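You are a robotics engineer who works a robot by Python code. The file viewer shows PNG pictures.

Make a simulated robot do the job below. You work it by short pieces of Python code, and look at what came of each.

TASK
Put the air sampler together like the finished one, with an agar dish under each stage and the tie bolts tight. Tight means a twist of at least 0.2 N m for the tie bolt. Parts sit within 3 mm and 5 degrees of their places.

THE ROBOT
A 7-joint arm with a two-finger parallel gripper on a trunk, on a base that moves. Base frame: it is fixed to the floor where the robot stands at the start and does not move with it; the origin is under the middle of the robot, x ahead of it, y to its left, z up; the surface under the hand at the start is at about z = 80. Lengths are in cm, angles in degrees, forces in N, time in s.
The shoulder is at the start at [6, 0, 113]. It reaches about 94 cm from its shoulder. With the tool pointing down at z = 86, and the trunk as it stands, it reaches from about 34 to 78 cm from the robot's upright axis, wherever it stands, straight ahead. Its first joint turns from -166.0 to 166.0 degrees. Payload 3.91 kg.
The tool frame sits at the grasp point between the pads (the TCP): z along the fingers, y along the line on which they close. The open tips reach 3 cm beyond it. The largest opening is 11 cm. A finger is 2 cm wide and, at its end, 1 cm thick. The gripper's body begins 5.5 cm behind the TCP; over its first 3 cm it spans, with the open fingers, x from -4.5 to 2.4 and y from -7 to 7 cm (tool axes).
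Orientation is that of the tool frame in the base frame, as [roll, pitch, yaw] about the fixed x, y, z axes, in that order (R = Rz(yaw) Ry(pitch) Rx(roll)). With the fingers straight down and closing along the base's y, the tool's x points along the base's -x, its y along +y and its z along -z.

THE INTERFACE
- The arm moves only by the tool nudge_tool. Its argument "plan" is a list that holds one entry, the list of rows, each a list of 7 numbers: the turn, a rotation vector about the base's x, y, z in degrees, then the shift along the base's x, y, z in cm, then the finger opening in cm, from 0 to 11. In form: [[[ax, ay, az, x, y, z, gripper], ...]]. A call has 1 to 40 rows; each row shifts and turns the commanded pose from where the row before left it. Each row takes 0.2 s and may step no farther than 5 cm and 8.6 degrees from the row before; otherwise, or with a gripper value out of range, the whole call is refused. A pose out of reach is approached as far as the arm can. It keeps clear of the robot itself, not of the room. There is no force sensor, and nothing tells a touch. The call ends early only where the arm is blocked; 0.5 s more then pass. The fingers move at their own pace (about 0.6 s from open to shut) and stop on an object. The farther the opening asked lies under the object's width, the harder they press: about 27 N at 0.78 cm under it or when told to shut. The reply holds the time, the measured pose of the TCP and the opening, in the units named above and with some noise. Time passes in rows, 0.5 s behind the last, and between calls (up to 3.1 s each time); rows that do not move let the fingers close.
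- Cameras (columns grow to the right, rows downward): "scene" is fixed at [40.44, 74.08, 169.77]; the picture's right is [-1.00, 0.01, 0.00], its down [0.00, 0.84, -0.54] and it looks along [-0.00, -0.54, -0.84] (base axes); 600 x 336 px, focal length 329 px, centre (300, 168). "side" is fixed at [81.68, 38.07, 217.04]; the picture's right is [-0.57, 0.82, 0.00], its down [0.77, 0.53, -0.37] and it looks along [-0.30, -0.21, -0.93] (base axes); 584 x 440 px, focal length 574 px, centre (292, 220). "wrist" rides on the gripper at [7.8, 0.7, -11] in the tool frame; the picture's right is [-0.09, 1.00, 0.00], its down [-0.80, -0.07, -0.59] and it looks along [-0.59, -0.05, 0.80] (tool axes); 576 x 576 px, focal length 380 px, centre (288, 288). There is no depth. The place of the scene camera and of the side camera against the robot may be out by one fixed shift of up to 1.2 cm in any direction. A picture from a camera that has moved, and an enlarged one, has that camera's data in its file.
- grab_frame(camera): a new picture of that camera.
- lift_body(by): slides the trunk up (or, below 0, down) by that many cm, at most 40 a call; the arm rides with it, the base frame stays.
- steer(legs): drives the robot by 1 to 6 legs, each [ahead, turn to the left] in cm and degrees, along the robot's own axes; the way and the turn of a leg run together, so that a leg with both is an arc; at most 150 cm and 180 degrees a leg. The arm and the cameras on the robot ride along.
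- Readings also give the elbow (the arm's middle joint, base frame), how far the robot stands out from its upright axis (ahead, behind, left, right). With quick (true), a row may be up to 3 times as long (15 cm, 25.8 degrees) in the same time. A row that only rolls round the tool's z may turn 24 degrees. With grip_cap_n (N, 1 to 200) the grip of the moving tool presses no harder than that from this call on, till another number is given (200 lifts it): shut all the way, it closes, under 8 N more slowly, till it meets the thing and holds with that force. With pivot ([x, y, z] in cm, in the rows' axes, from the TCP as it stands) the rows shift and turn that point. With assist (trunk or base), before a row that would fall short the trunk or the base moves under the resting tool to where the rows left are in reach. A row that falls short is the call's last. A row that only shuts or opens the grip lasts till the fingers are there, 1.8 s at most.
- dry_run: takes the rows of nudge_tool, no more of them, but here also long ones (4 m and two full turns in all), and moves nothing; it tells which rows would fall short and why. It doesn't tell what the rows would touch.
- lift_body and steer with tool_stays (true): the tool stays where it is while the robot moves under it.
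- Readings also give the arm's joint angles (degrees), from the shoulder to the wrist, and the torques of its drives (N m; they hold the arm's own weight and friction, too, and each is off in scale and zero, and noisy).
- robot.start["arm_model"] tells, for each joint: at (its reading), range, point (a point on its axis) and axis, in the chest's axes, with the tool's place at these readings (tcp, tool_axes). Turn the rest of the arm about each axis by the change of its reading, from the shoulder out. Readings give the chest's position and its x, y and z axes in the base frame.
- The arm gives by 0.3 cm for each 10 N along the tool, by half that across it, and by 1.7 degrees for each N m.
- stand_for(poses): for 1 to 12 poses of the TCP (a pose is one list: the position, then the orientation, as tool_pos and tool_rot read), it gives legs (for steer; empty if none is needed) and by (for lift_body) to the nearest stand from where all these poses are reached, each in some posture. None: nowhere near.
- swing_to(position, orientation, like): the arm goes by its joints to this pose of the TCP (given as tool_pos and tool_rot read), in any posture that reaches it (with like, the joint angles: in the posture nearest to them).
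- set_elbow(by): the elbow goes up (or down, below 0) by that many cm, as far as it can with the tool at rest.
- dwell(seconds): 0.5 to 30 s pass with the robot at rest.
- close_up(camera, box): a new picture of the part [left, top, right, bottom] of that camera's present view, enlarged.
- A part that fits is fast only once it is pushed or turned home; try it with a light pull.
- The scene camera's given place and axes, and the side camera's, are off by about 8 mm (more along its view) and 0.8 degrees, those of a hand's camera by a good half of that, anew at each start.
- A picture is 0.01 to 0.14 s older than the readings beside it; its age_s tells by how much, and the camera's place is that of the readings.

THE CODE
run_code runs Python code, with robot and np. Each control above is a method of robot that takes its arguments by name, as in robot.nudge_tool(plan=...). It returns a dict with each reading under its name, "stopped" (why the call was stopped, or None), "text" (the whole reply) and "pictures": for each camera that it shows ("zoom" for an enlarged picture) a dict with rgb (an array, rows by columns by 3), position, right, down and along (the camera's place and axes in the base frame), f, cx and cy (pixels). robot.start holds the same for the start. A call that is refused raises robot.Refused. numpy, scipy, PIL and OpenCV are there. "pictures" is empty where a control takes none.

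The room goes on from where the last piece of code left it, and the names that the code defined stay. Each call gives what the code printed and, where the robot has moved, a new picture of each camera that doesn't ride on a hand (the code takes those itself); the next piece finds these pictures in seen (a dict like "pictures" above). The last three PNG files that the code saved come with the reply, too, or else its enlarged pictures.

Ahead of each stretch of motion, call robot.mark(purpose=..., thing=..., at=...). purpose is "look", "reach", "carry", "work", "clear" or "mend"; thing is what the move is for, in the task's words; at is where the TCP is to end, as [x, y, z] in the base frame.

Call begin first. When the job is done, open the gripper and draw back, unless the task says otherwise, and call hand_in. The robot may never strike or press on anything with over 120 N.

Request:
begin()

```text
The code runs in /workdir/runs/start0.
time: 0.0
tool_pos: [39.47, 11.88, 112.43]
tool_rot: [180.0, 0.0, -180.0]
finger_gap: 10.97
joint angles: [-13.3, 2.1, 6.3, 124.6, -0.3, 53.3, 19.8]
joint torques: [-0.57, -9.81, 0.21, -7.13, -0.01, 0.0, 0.01]
elbow: [10.83, 1.61, 150.96]
trunk travel left (down, up): [-57.5, 3.5]
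robot x, y, heading: [-0.02, -0.06, -0.2]
stands out: [44.9, 25.0, 25.8, 25.8]
chest position: [-0.1, 0.04, 112.86]
chest axes: [[1.0, 0.0, 0.0], [0.0, 1.0, -0.0001], [0.0, 0.0001, 1.0]]
at 0 s; pictures: scene, side
```

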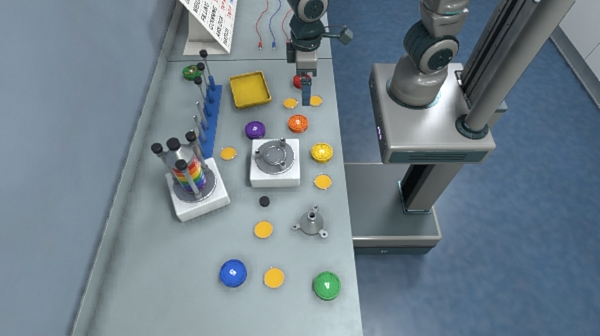

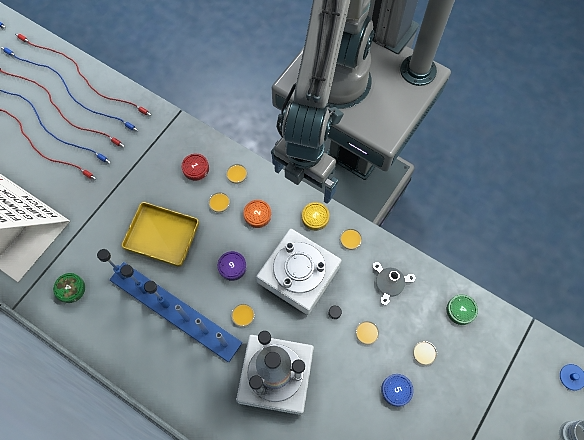

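```python
from PIL import Image
import json
print(robot.start.keys())
print({k:v for k,v in robot.start.items() if k not in('pictures','text')})
def save(p,name,scale=1):
    im=Image.fromarray(np.asarray(p['rgb']).astype('uint8'))
    if scale!=1: im=im.resize((int(im.width*scale),int(im.height*scale)),Image.LANCZOS)
    im.save(name)
def meta(p): return {k:v for k,v in p.items() if k!='rgb'}
r=robot.close_up(camera='scene',box=[140,120,250,230]); p=r['pictures']['zoom'];print(meta(p),p['rgb'].shape); save(p,'a.png')
r=robot.close_up(camera='side',box=[220,315,330,425]); p=r['pictures']['zoom'];print(meta(p),p['rgb'].shape); save(p,'b.png')
r=robot.grab_frame(camera='wrist'); p=r['pictures']['wrist'];print(meta(p),p['rgb'].shape); save(p,'c.png',1.5)
```

```text
dict_keys(['stopped', 'text', 'time', 'tool_pos', 'tool_rot', 'finger_gap', 'joint angles', 'joint torques', 'elbow', 'trunk travel left (down, up)', 'robot x, y, heading', 'stands out', 'chest position', 'chest axes', 'pictures', 'arm_model'])
{'stopped': None, 'time': 0.0, 'tool_pos': [39.47, 11.88, 112.43], 'tool_rot': [180.0, 0.0, -180.0], 'finger_gap': 10.97, 'joint angles': [-13.3, 2.1, 6.3, 124.6, -0.3, 53.3, 19.8], 'joint torques': [-0.57, -9.81, 0.21, -7.13, -0.01, 0.0, 0.01], 'elbow': [10.83, 1.61, 150.96], 'trunk travel left (down, up)': [-57.5, 3.5], 'robot x, y, heading': [-0.02, -0.06, -0.2], 'stands out': [44.9, 25.0, 25.8, 25.8], 'chest position': [-0.1, 0.04, 112.86], 'chest axes': [[1.0, 0.0, 0.0], [0.0, 1.0, -0.0001], [0.0, 0.0001, 1.0]], 'arm_model': {'at': [-13.29, 2.08, 6.34, 124.61, -0.29, 53.33, 19.79], 'range': [[-164.0, 164.0], [-84.0, 118.0], [-147.0, 147.0], [2.0, 147.0], [-164.0, 164.0], [-115.0, 115.0], [-172.0, 172.0]], 'point': [[6.0, -0.01, -15.99], [6.0, -0.01, 0.01], [6.4, 0.08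, 11.4], [10.89, 1.57, 37.85], [21.48, 5.36, 34.19], [39.44, 11.82, 19.98], [39.44, 11.82, 12.98]], 'axis': [[0.0, 0.0001, -1.0], [-0.2298, 0.9732, 0.0001], [0.0352, 0.0082, 0.9993], [-0.3358, 0.9419, 0.0041], [0.7547, 0.2717, -0.5971], [-0.3386, 0.9409, 0.0001], [0.0001, 0.0001, -1.0]], 'slides': [False, False, False, False, False, False, False], 'tcp': [39.44, 11.83, -0.52], 'tool_axes': [[-1.0, -0.0001, -0.0001], [-0.0001, 1.0, 0.0001], [0.0001, 0.0001, -1.0]]}}
{'position': array([ 40.44,  74.08, 169.77]), 'right': array([-1.    ,  0.0058,  0.    ]), 'down': array([ 0.0049,  0.8442, -0.5359]), 'along': array([-0.0031, -0.5359, -0.8443]), 'f': 1004.1, 'cx': 620.7, 'cy': 146.6, 'age_s': 0.091} (336, 600, 3)
{'position': array([ 81.68,  38.07, 217.04]), 'right': array([-0.5677,  0.8233,  0.    ]), 'down': array([ 0.7657,  0.528 , -0.3674]), 'along': array([-0.3024, -0.2085, -0.9301]), 'f': 2295.1, 'cx': 360.0, 'cy': -380.0, 'age_s': 0.107} (440, 584, 3)
{'position': array([ 31.61,  12.57, 123.49]), 'right': array([ 8.700e-02,  9.962e-01, -1.000e-04]), 'down': array([ 0.8009, -0.0698,  0.5948]), 'along': array([ 0.5925, -0.0519, -0.8039]), 'f': 380.0, 'cx': 288.0, 'cy': 288.0, 'age_s': 0.02} (576, 576, 3)
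at 0 s; pictures: a.png, b.png, c.png
```

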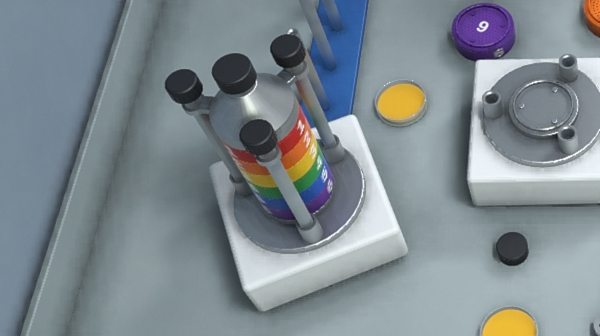

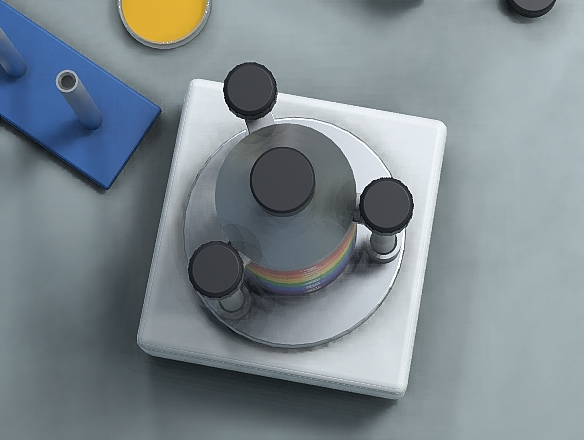

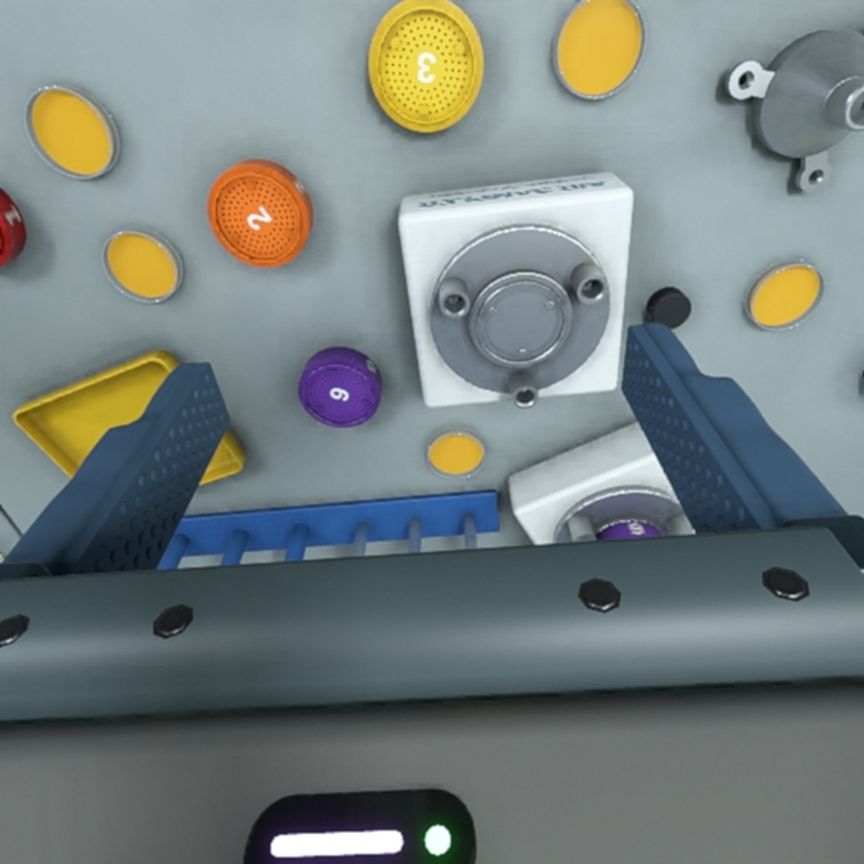

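```python
def zoom(cam,box,name=None,scale=1):
    r=robot.close_up(camera=cam,box=box); p=r['pictures']['zoom']
    if name: save(p,name,scale)
    return p
P={}
P['s_fin']=zoom('scene',[140,128,240,222],'a.png',2)
P['s_fin2']=zoom('scene',[148,130,218,200],'b.png',2)
P['s_rack']=zoom('scene',[165,40,280,165],'c.png',2)
for k in P: print(k,meta(P[k]),P[k]['rgb'].shape)
```

```text
s_fin {'position': array([ 40.44,  74.08, 169.77]), 'right': array([-1.    ,  0.0058,  0.    ]), 'down': array([ 0.0049,  0.8442, -0.5359]), 'along': array([-0.0031, -0.5359, -0.8443]), 'f': 1175.0, 'cx': 693.2, 'cy': 143.0, 'age_s': 0.091} (336, 600, 3)
s_fin2 {'position': array([ 40.44,  74.08, 169.77]), 'right': array([-1.    ,  0.0058,  0.    ]), 'down': array([ 0.0049,  0.8442, -0.5359]), 'along': array([-0.0031, -0.5359, -0.8443]), 'f': 1577.8, 'cx': 861.6, 'cy': 182.4, 'age_s': 0.091} (336, 600, 3)
s_rack {'position': array([ 40.44,  74.08, 169.77]), 'right': array([-1.    ,  0.0058,  0.    ]), 'down': array([ 0.0049,  0.8442, -0.5359]), 'along': array([-0.0031, -0.5359, -0.8443]), 'f': 883.6, 'cx': 508.3, 'cy': 344.1, 'age_s': 0.091} (336, 600, 3)
at 0 s; pictures: a.png, b.png, c.png
```

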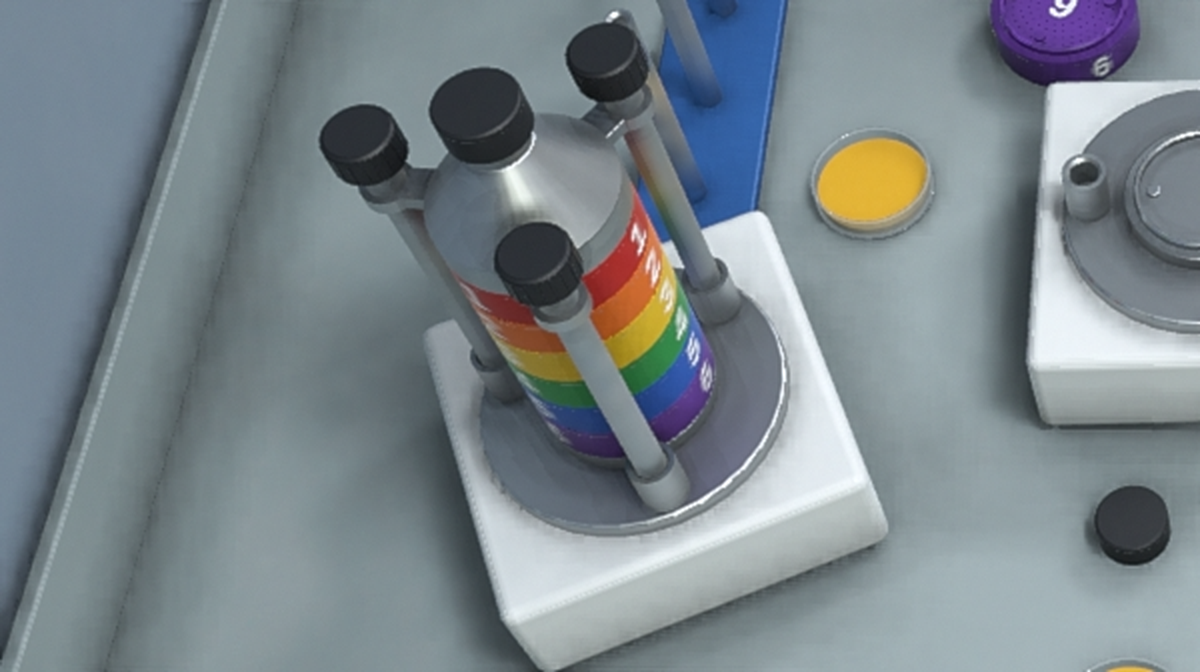

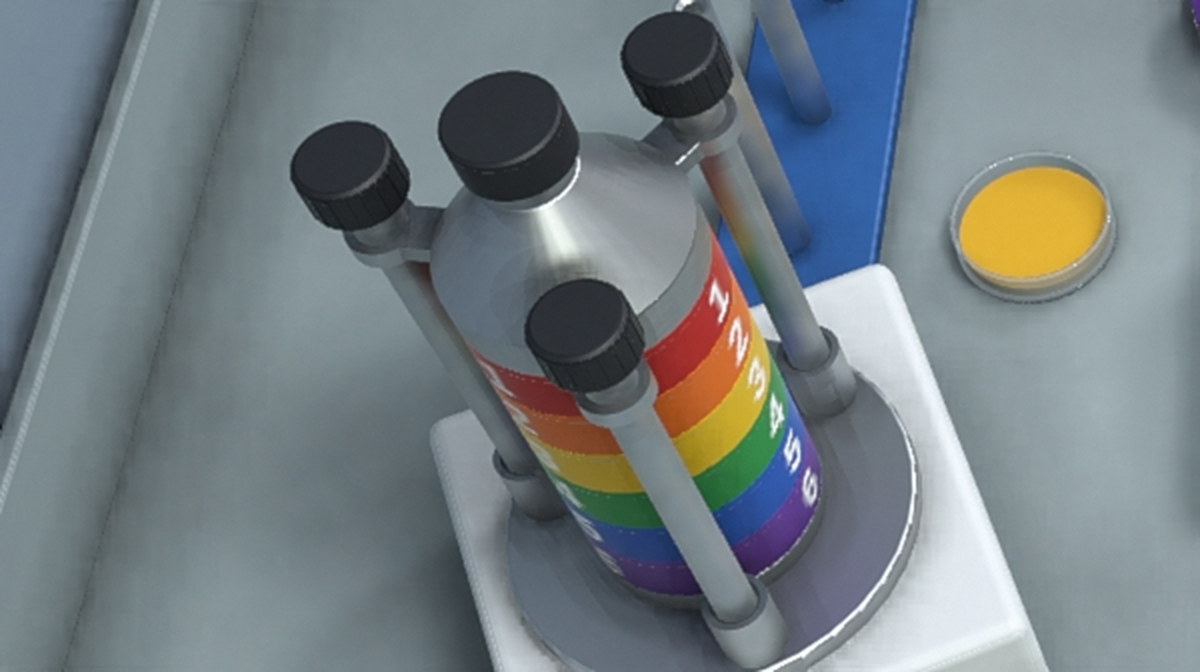

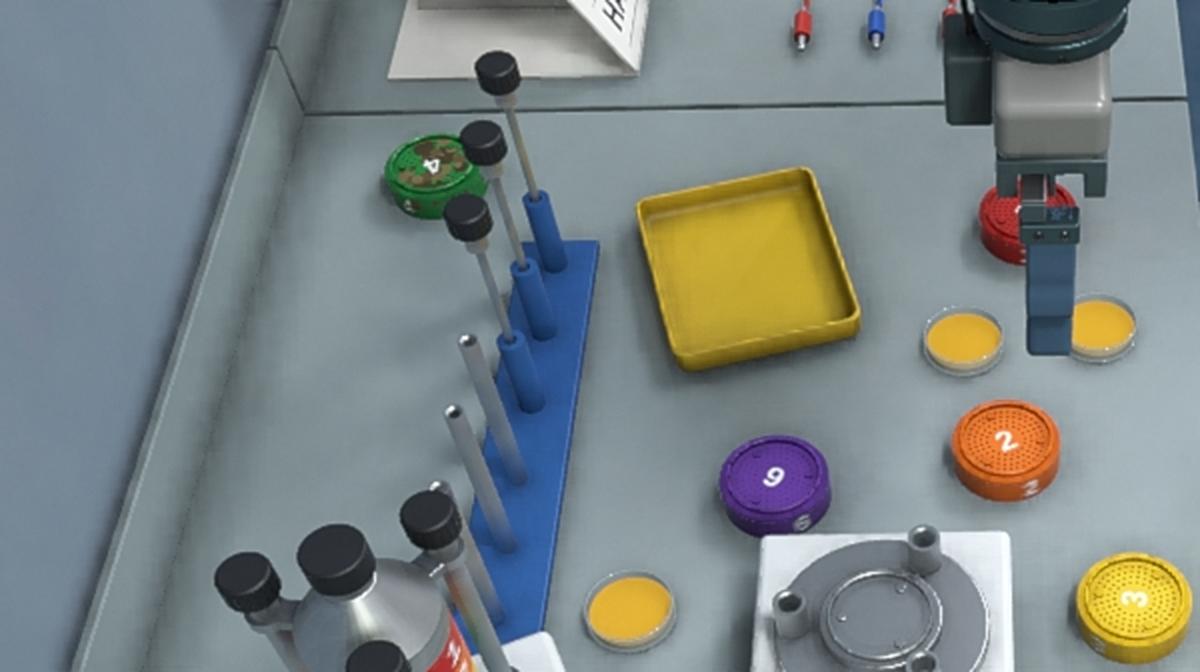

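```python
P['d_rack']=zoom('side',[45,235,255,375],'a.png',2)
P['d_base']=zoom('side',[240,215,420,330],'b.png',2)
P['d_left']=zoom('side',[165,140,345,290],'c.png',2)
```

```text
at 0 s; pictures: a.png, b.png, c.png
```

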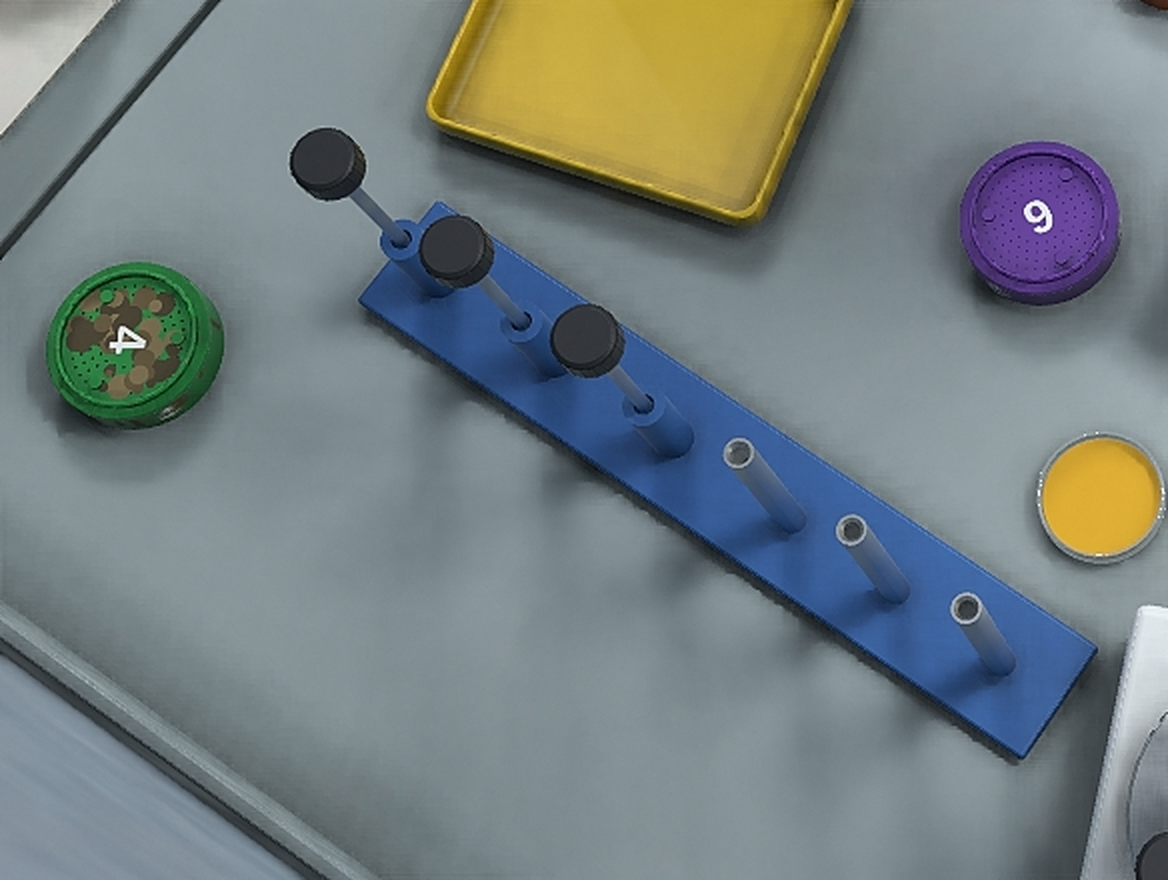

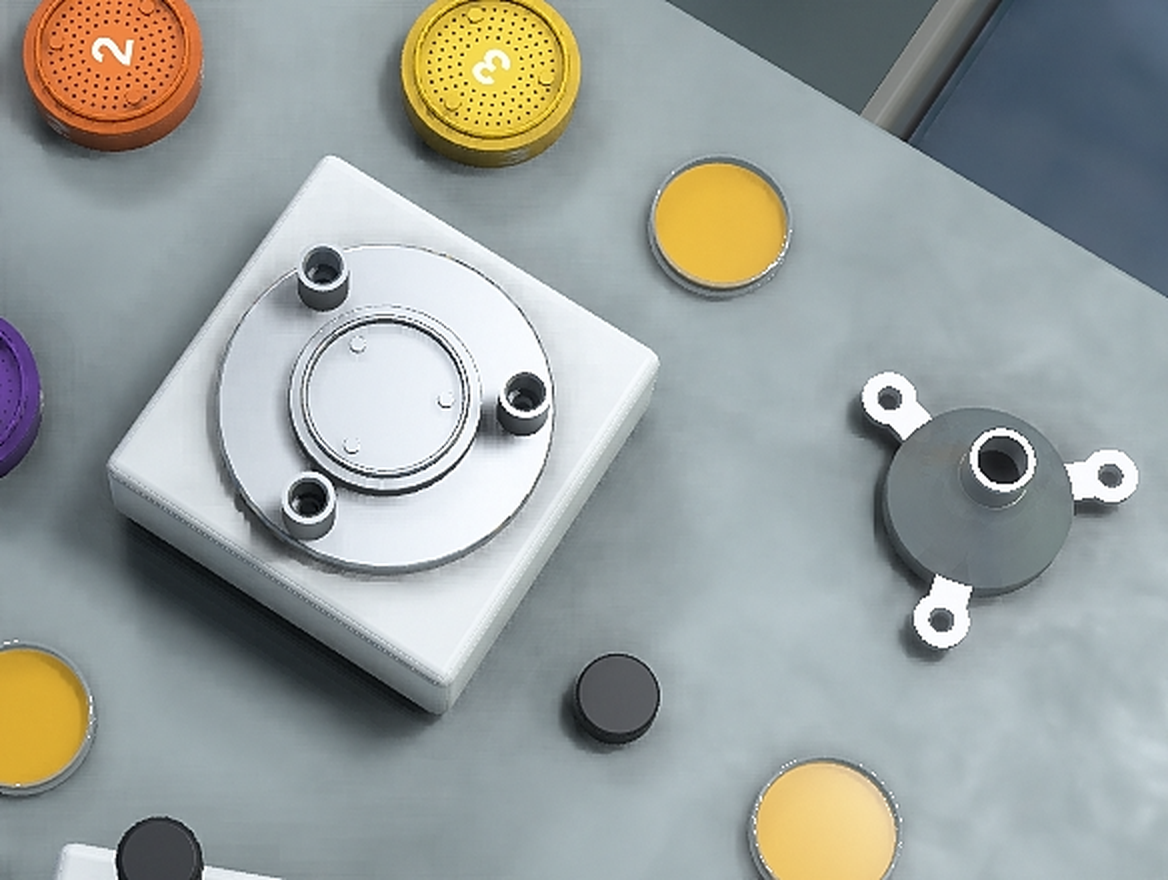

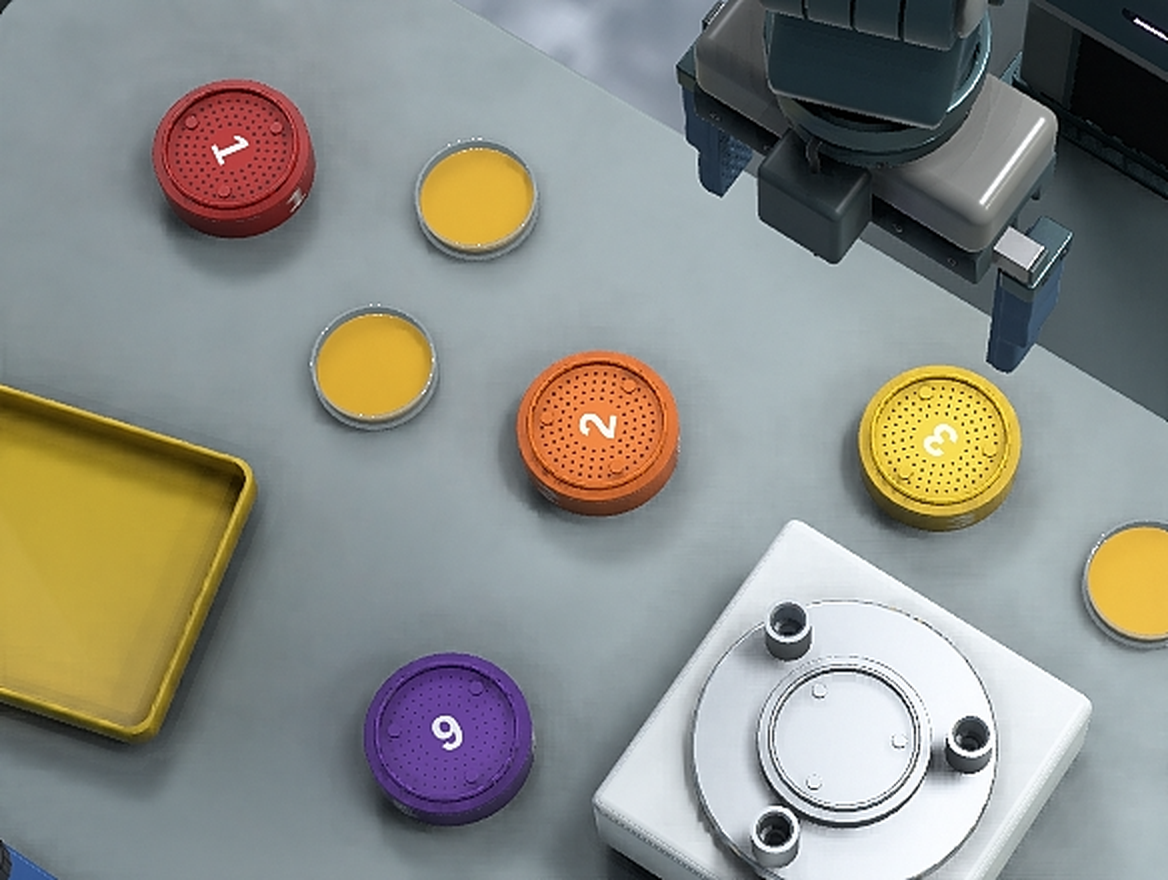

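```python
P['d_right']=zoom('side',[340,280,500,415],'a.png',2)
P['s_right']=zoom('scene',[205,185,355,310],'b.png',2)
P['s_sign']=zoom('scene',[160,0,280,70],'c.png',2)
```

```text
at 0 s; pictures: a.png, b.png, c.png
```

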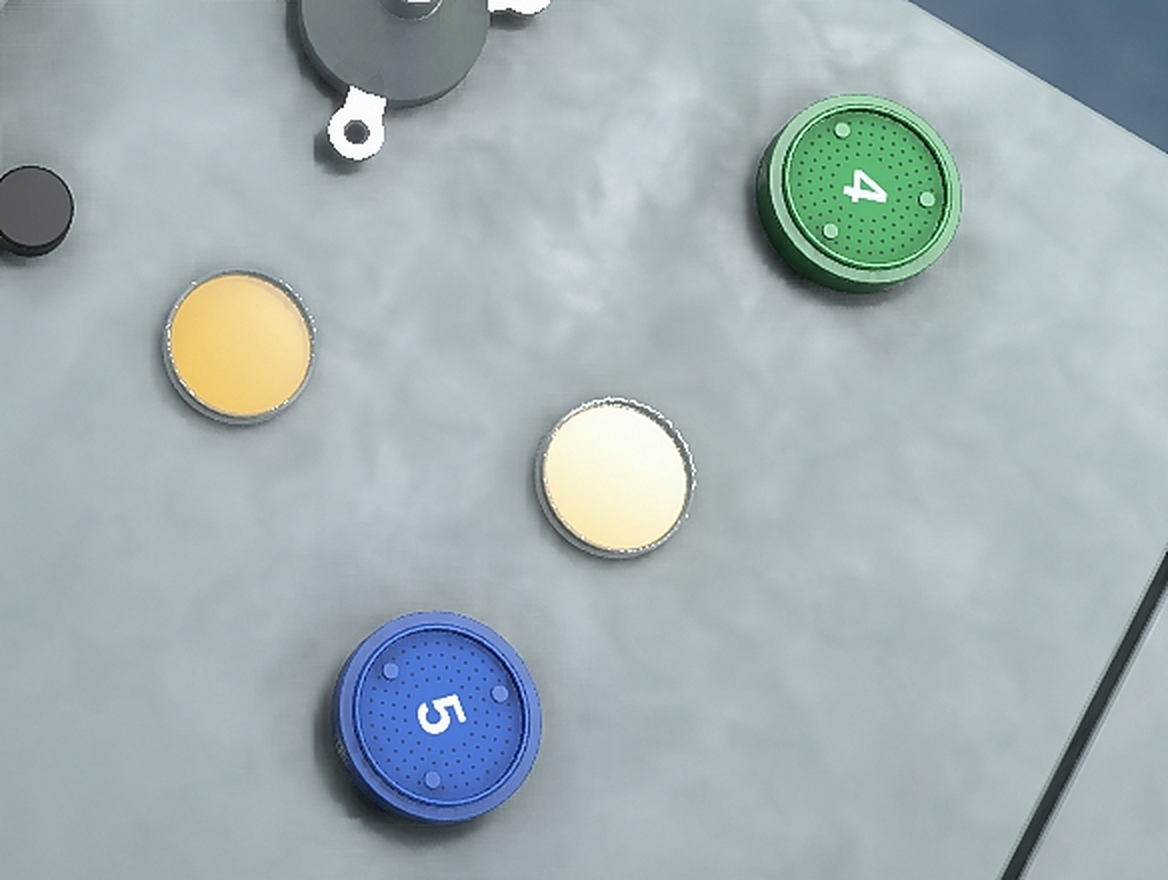

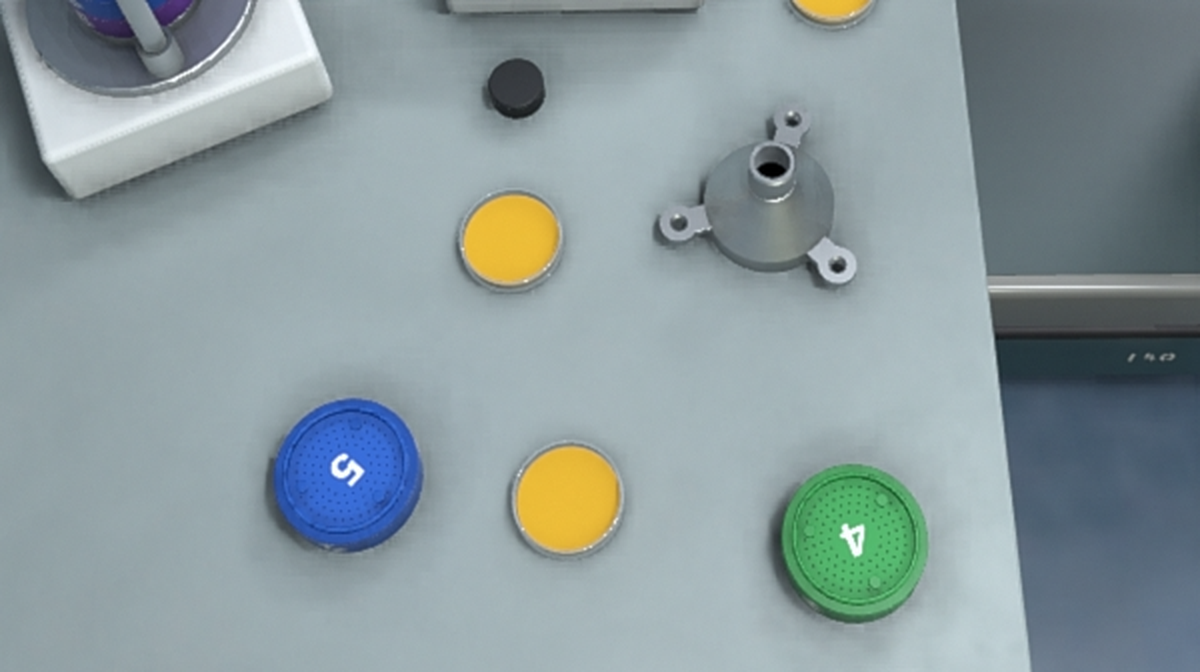

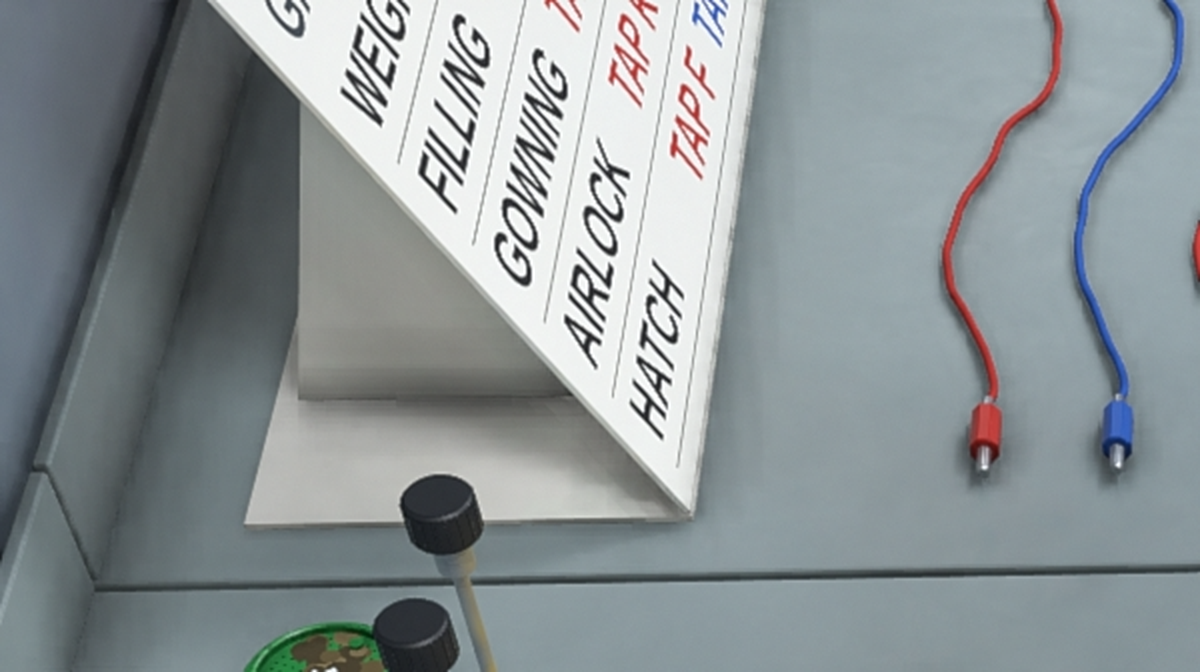

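```python
SZ={'scene':(600,336),'side':(584,440),'wrist':(576,576)}
def zc(cam,u,v,k=6,name=None,scale=1):
    W,H=SZ[cam]; w=W/k; h=H/k
    l=min(max(u-w/2,0),W-w); t=min(max(v-h/2,0),H-h)
    p=zoom(cam,[l,t,l+w,t+h],name,scale); return p
P['w_base']=zc('wrist',347,208,4,'a.png',2)
P['s_base']=zc('scene',275,162,6,'b.png',2)
P['d_base6']=zc('side',299,268,6,'c.png',2)
for k in ['w_base','s_base','d_base6']: print(meta(P[k]))
```

```text
{'position': array([ 31.61,  12.57, 123.49]), 'right': array([ 8.700e-02,  9.962e-01, -1.000e-04]), 'down': array([ 0.8009, -0.0698,  0.5948]), 'along': array([ 0.5925, -0.0519, -0.8039]), 'f': 1520.1, 'cx': 52.0, 'cy': 608.0, 'age_s': 0.02}
{'position': array([ 40.44,  74.08, 169.77]), 'right': array([-1.    ,  0.0058,  0.    ]), 'down': array([ 0.0049,  0.8442, -0.5359]), 'along': array([-0.0031, -0.5359, -0.8443]), 'f': 1972.3, 'cx': 450.0, 'cy': 204.0, 'age_s': 0.091}
{'position': array([ 81.68,  38.07, 217.04]), 'right': array([-0.5677,  0.8233,  0.    ]), 'down': array([ 0.7657,  0.528 , -0.3674]), 'along': array([-0.3024, -0.2085, -0.9301]), 'f': 3439.5, 'cx': 250.0, 'cy': -67.7, 'age_s': 0.107}
at 0 s; pictures: a.png, b.png, c.png
```

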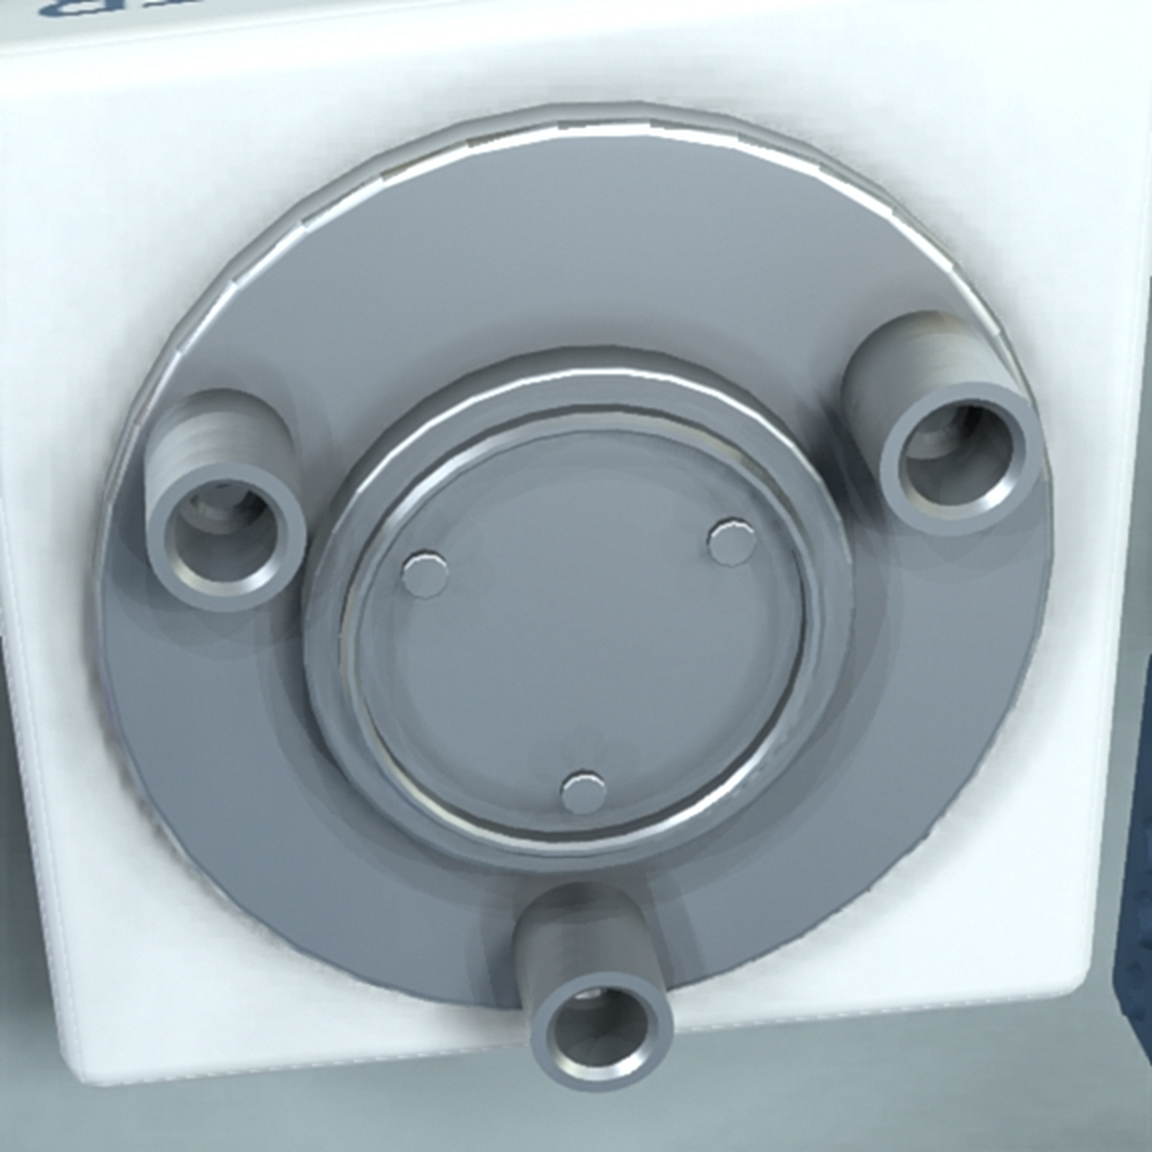

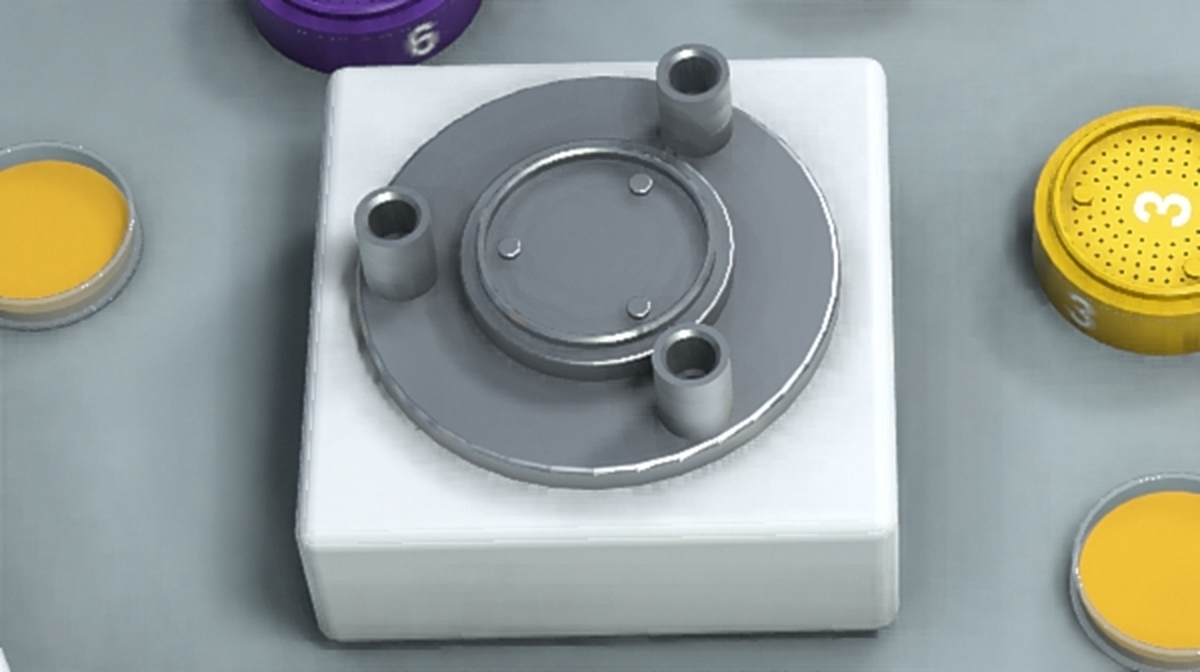

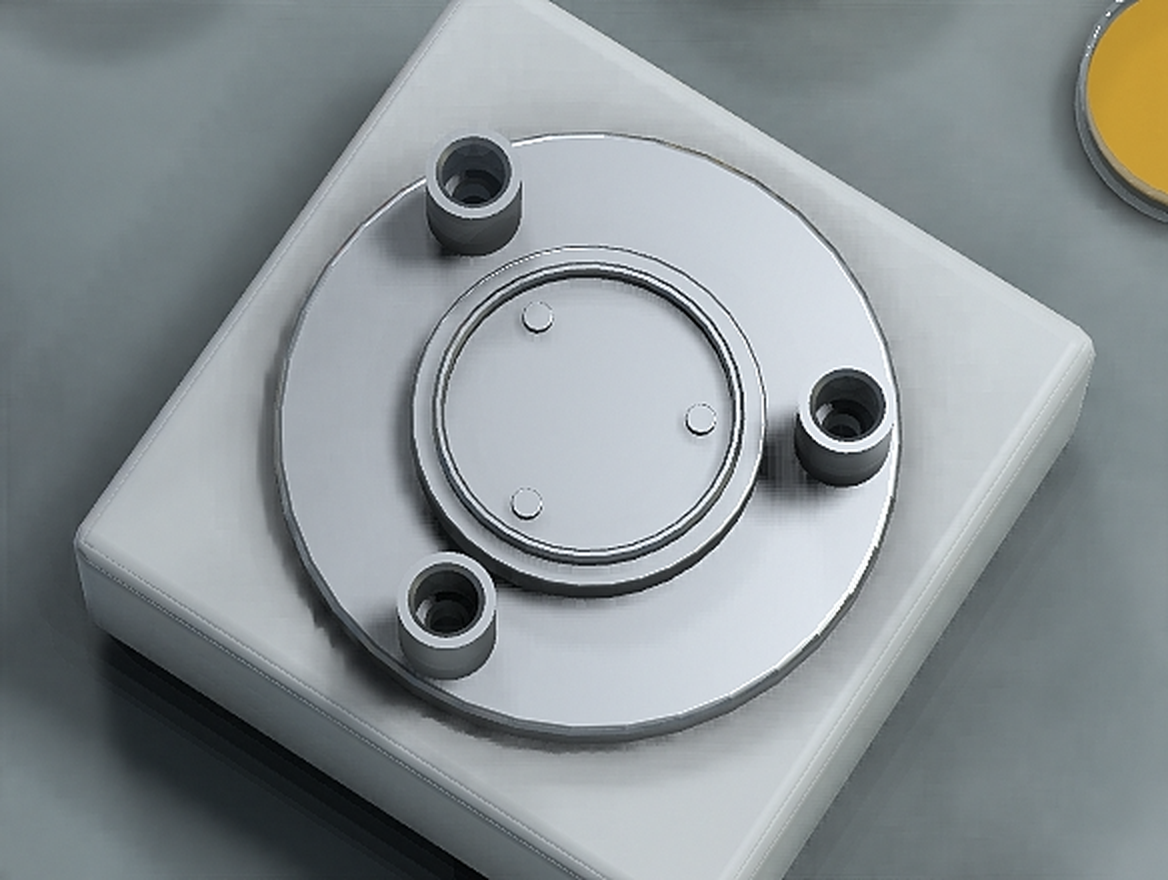

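```python
P['w_cone']=zc('wrist',528,72,5,'a.png',1.6)
P['w_6']=zc('wrist',228,258,6,'b.png',1.6)
P['w_fin']=zc('wrist',410,325,4,'c.png',1.6)
```

```text
at 0 s; pictures: a.png, b.png, c.png
```

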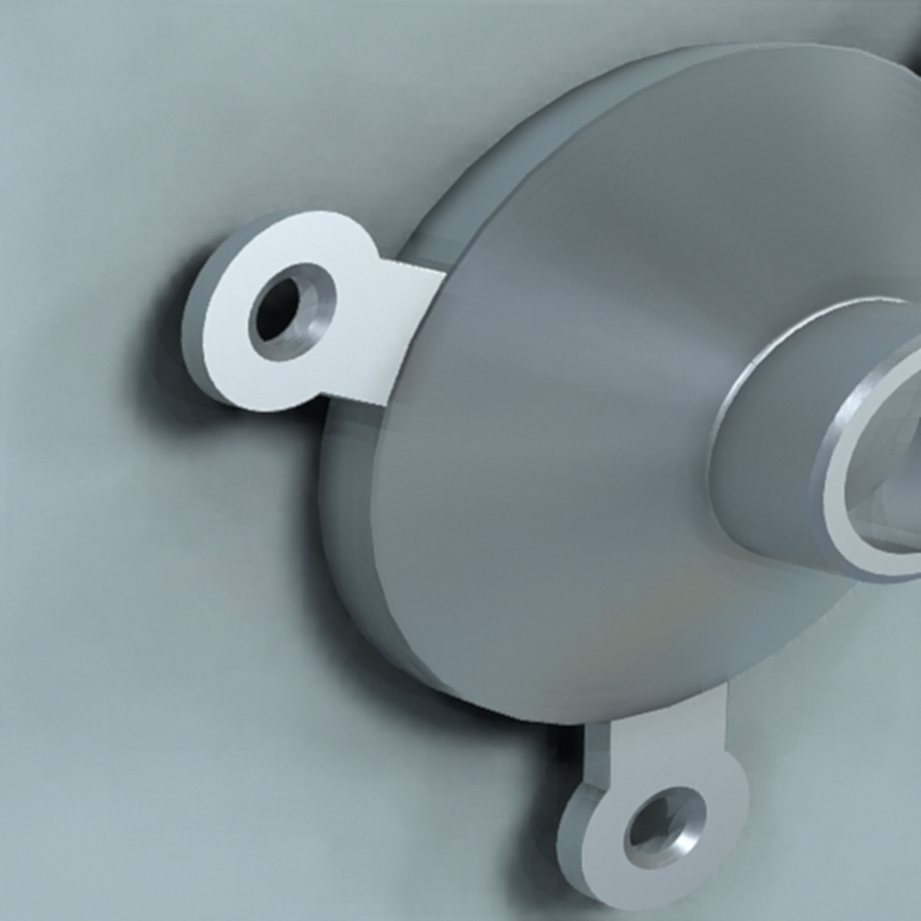

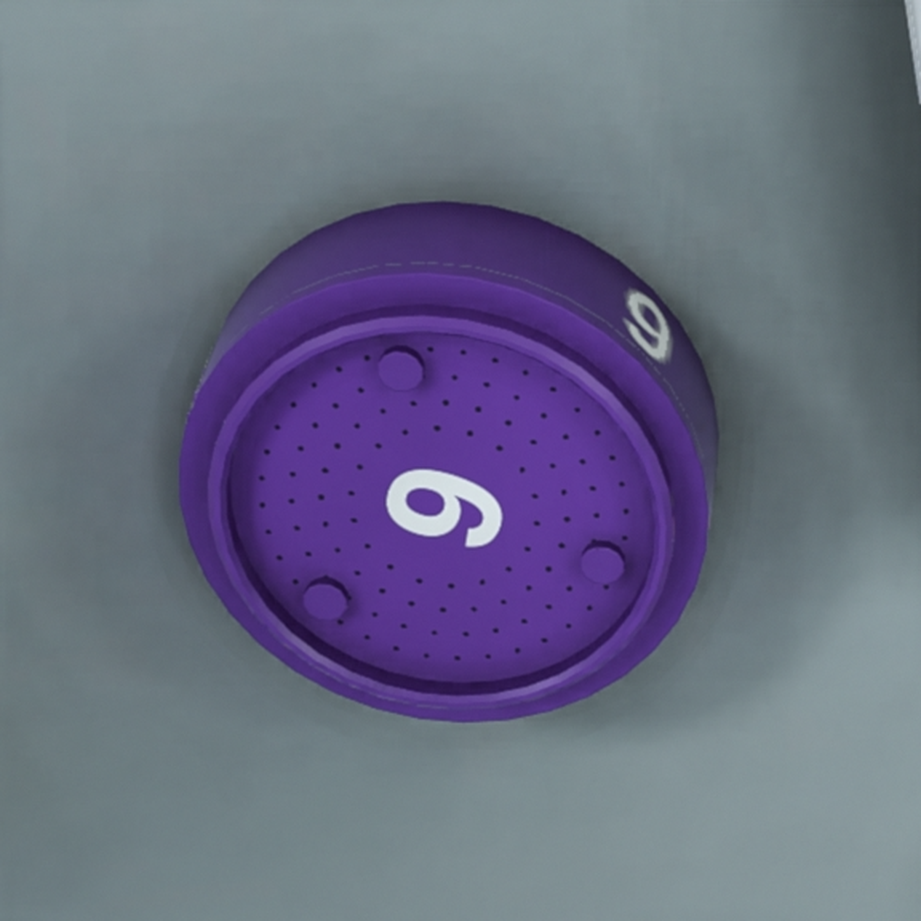

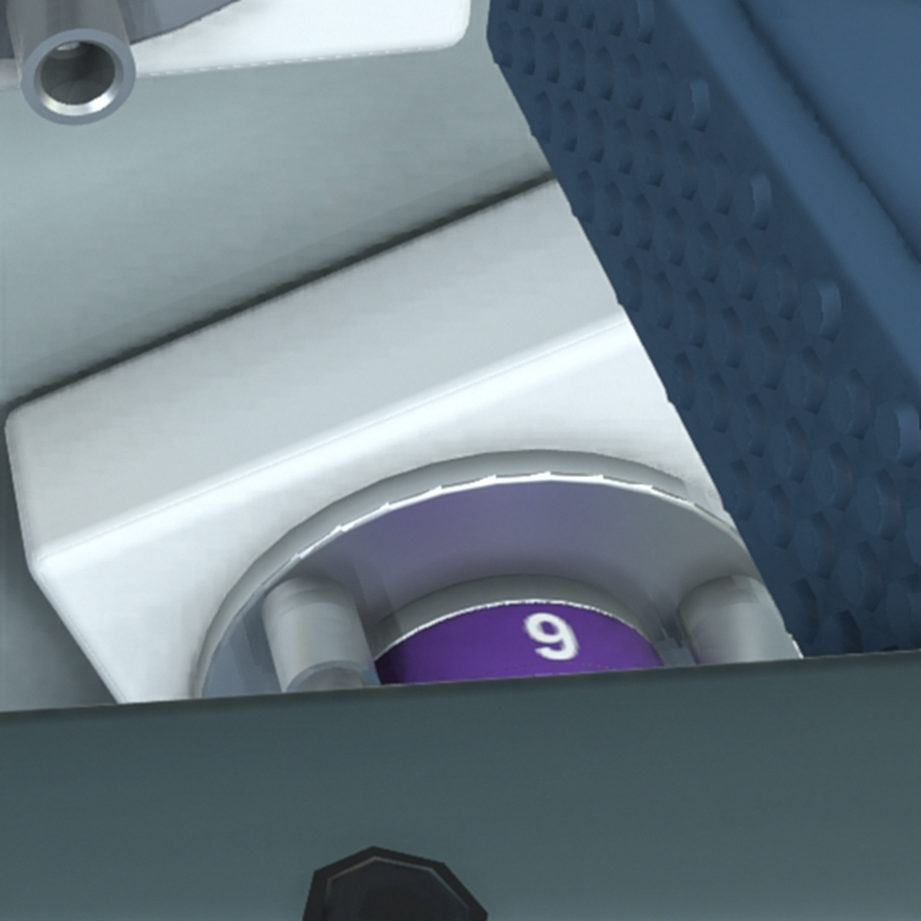

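```python
for i in range(5):
    r=robot.grab_frame(camera='wrist'); p=r['pictures']['wrist']
    print([k for k in r.keys()] if i==0 else '', r.get('tool_pos'),r.get('tool_rot'),p['position'],p['along'],r.get('joint torques'))
print(r['text'])
import time
t=time.time(); p=zc('wrist',300,200,6); print(time.time()-t)
```

```text
['stopped', 'text', 'taken', 'pictures'] None None [ 31.61  12.57 123.49] [ 0.5925 -0.0519 -0.8039] None
 None None [ 31.61  12.57 123.49] [ 0.5925 -0.0519 -0.8039] None
 None None [ 31.61  12.57 123.49] [ 0.5925 -0.0519 -0.8039] None
 None None [ 31.61  12.57 123.49] [ 0.5925 -0.0519 -0.8039] None
 None None [ 31.61  12.57 123.49] [ 0.5925 -0.0519 -0.8039] None
taken
0.6822566986083984
at 0 s; pictures: 025_zoom.png
```

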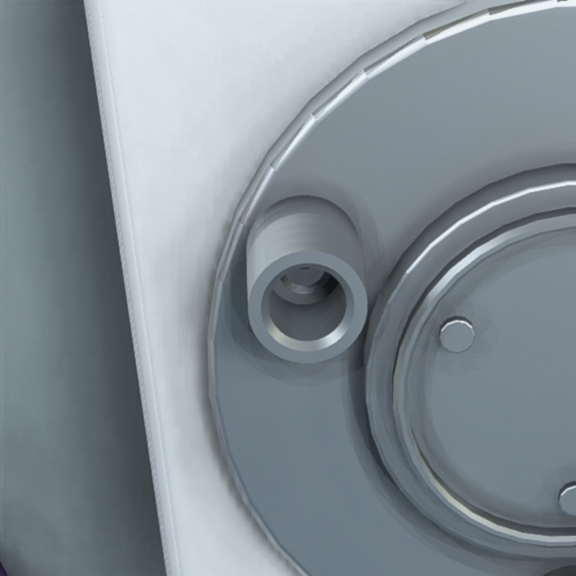

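```python
import cv2, pickle
from scipy.spatial.transform import Rotation as Rot
from scipy.optimize import least_squares
from scipy import ndimage as ndi
def orth(p):
    M=np.array([p['right'],p['down'],p['along']],float).T
    U,_,Vt=np.linalg.svd(M); return U@Vt
def ray0(p,u,v):
    d=orth(p)@np.array([(u-p['cx'])/p['f'],(v-p['cy'])/p['f'],1.]); return np.array(p['position'],float),d/np.linalg.norm(d)
def bp0(p,u,v,z):
    o,d=ray0(p,u,v); return o+d*(z-o[2])/d[2]
def pr0(p,X):
    q=(np.asarray(X,float)-p['position'])@orth(p); return np.stack([p['cx']+p['f']*q[...,0]/q[...,2],p['cy']+p['f']*q[...,1]/q[...,2]],-1)
F={c:robot.grab_frame(camera=c)['pictures'][c] for c in SZ}
sidepx={'s1':(194,165),'s2':(258,212),'s3':(316,215),'s4':(463,308),'s5':(398,388),'s6':(232,264),'s4x':(68,287),
 'dA':(237,173),'dB':(219,202),'dC':(351,239),'dD':(243,315),'dE':(367,332),'dF':(425,352),'cap':(335,312),'cone':(392,281),'base':(299,268)}
zz={'s':82.2,'d':80.8,'c':82,'b':87}
rough={k:bp0(F['side'],*v,zz[k[0]]) for k,v in sidepx.items()}
for k,v in rough.items(): print(k,v.round(1),pr0(F['scene'],v).round(),pr0(F['wrist'],v).round())
Z0={}
for k,X in rough.items():
    for c in SZ:
        u,v=pr0(F[c],X); W,H=SZ[c]
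        if 10<u<W-10 and 10<v<(H-10 if c!='wrist' else 350):
            kk=6
            if c=='wrist' and k in('base','cone'): kk=4
            if c=='wrist' and k=='s3': kk=5
            Z0[k,c]=zc(c,u,v,kk)
def sheet(ims,cols,name,size=None,labels=None):
    ims=[np.asarray(i).astype('uint8') for i in ims]
    if size: ims=[cv2.resize(i,(size,int(size*i.shape[0]/i.shape[1])),interpolation=cv2.INTER_AREA) for i in ims]
    h=max(i.shape[0] for i in ims); w=max(i.shape[1] for i in ims); rows=(len(ims)+cols-1)//cols
    S=np.zeros((rows*h,cols*w,3),'uint8')
    for n,i in enumerate(ims):
        y,x=(n//cols)*h,(n%cols)*w; S[y:y+i.shape[0],x:x+i.shape[1]]=i
        if labels: cv2.putText(S,str(labels[n]),(x+4,y+16),cv2.FONT_HERSHEY_SIMPLEX,0.5,(255,0,255),1,cv2.LINE_AA)
    Image.fromarray(S).save(name)
ks=[k for k in Z0 if k[1]=='wrist']; sheet([Z0[k]['rgb'] for k in ks],4,'a.png',300,ks)
```

```text
s1 [ 39.7 -22.2  82.2] [301.  78.] [-36. 138.]
s2 [40.9 -0.5 82.2] [297. 122.] [170. 132.]
s3 [33.3 12.1 82.2] [321. 151.] [284.  30.]
s4 [33.3 54.2 82.2] [327. 285.] [782. -22.]
s5 [57.9 50.8 82.2] [233. 272.] [616. 238.]
s6 [55.7  2.3 82.2] [254. 128.] [224. 252.]
s4x [ 82.9 -26.8  82.2] [189.  70.] [ 87. 399.]
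dA [ 34.6 -12.   80.8] [314. 100.] [42. 72.]
dB [ 44.  -10.8  80.8] [289. 103.] [ 91. 165.]
dC [33.2 22.7 80.8] [322. 182.] [400.  16.]
dD [64.2 11.8 80.8] [227. 153.] [302. 293.]
dE [50.8 38.4 80.8] [263. 229.] [523. 187.]
dF [47.1 52.  80.8] [275. 278.] [661. 143.]
cap [51.3 29.6 82. ] [263. 200.] [449. 201.]
cone [37.1 36.8 82. ] [311. 222.] [553.  52.]
base [48.5 17.2 87. ] [273. 156.] [347. 205.]
at 0 s; pictures: a.png
```

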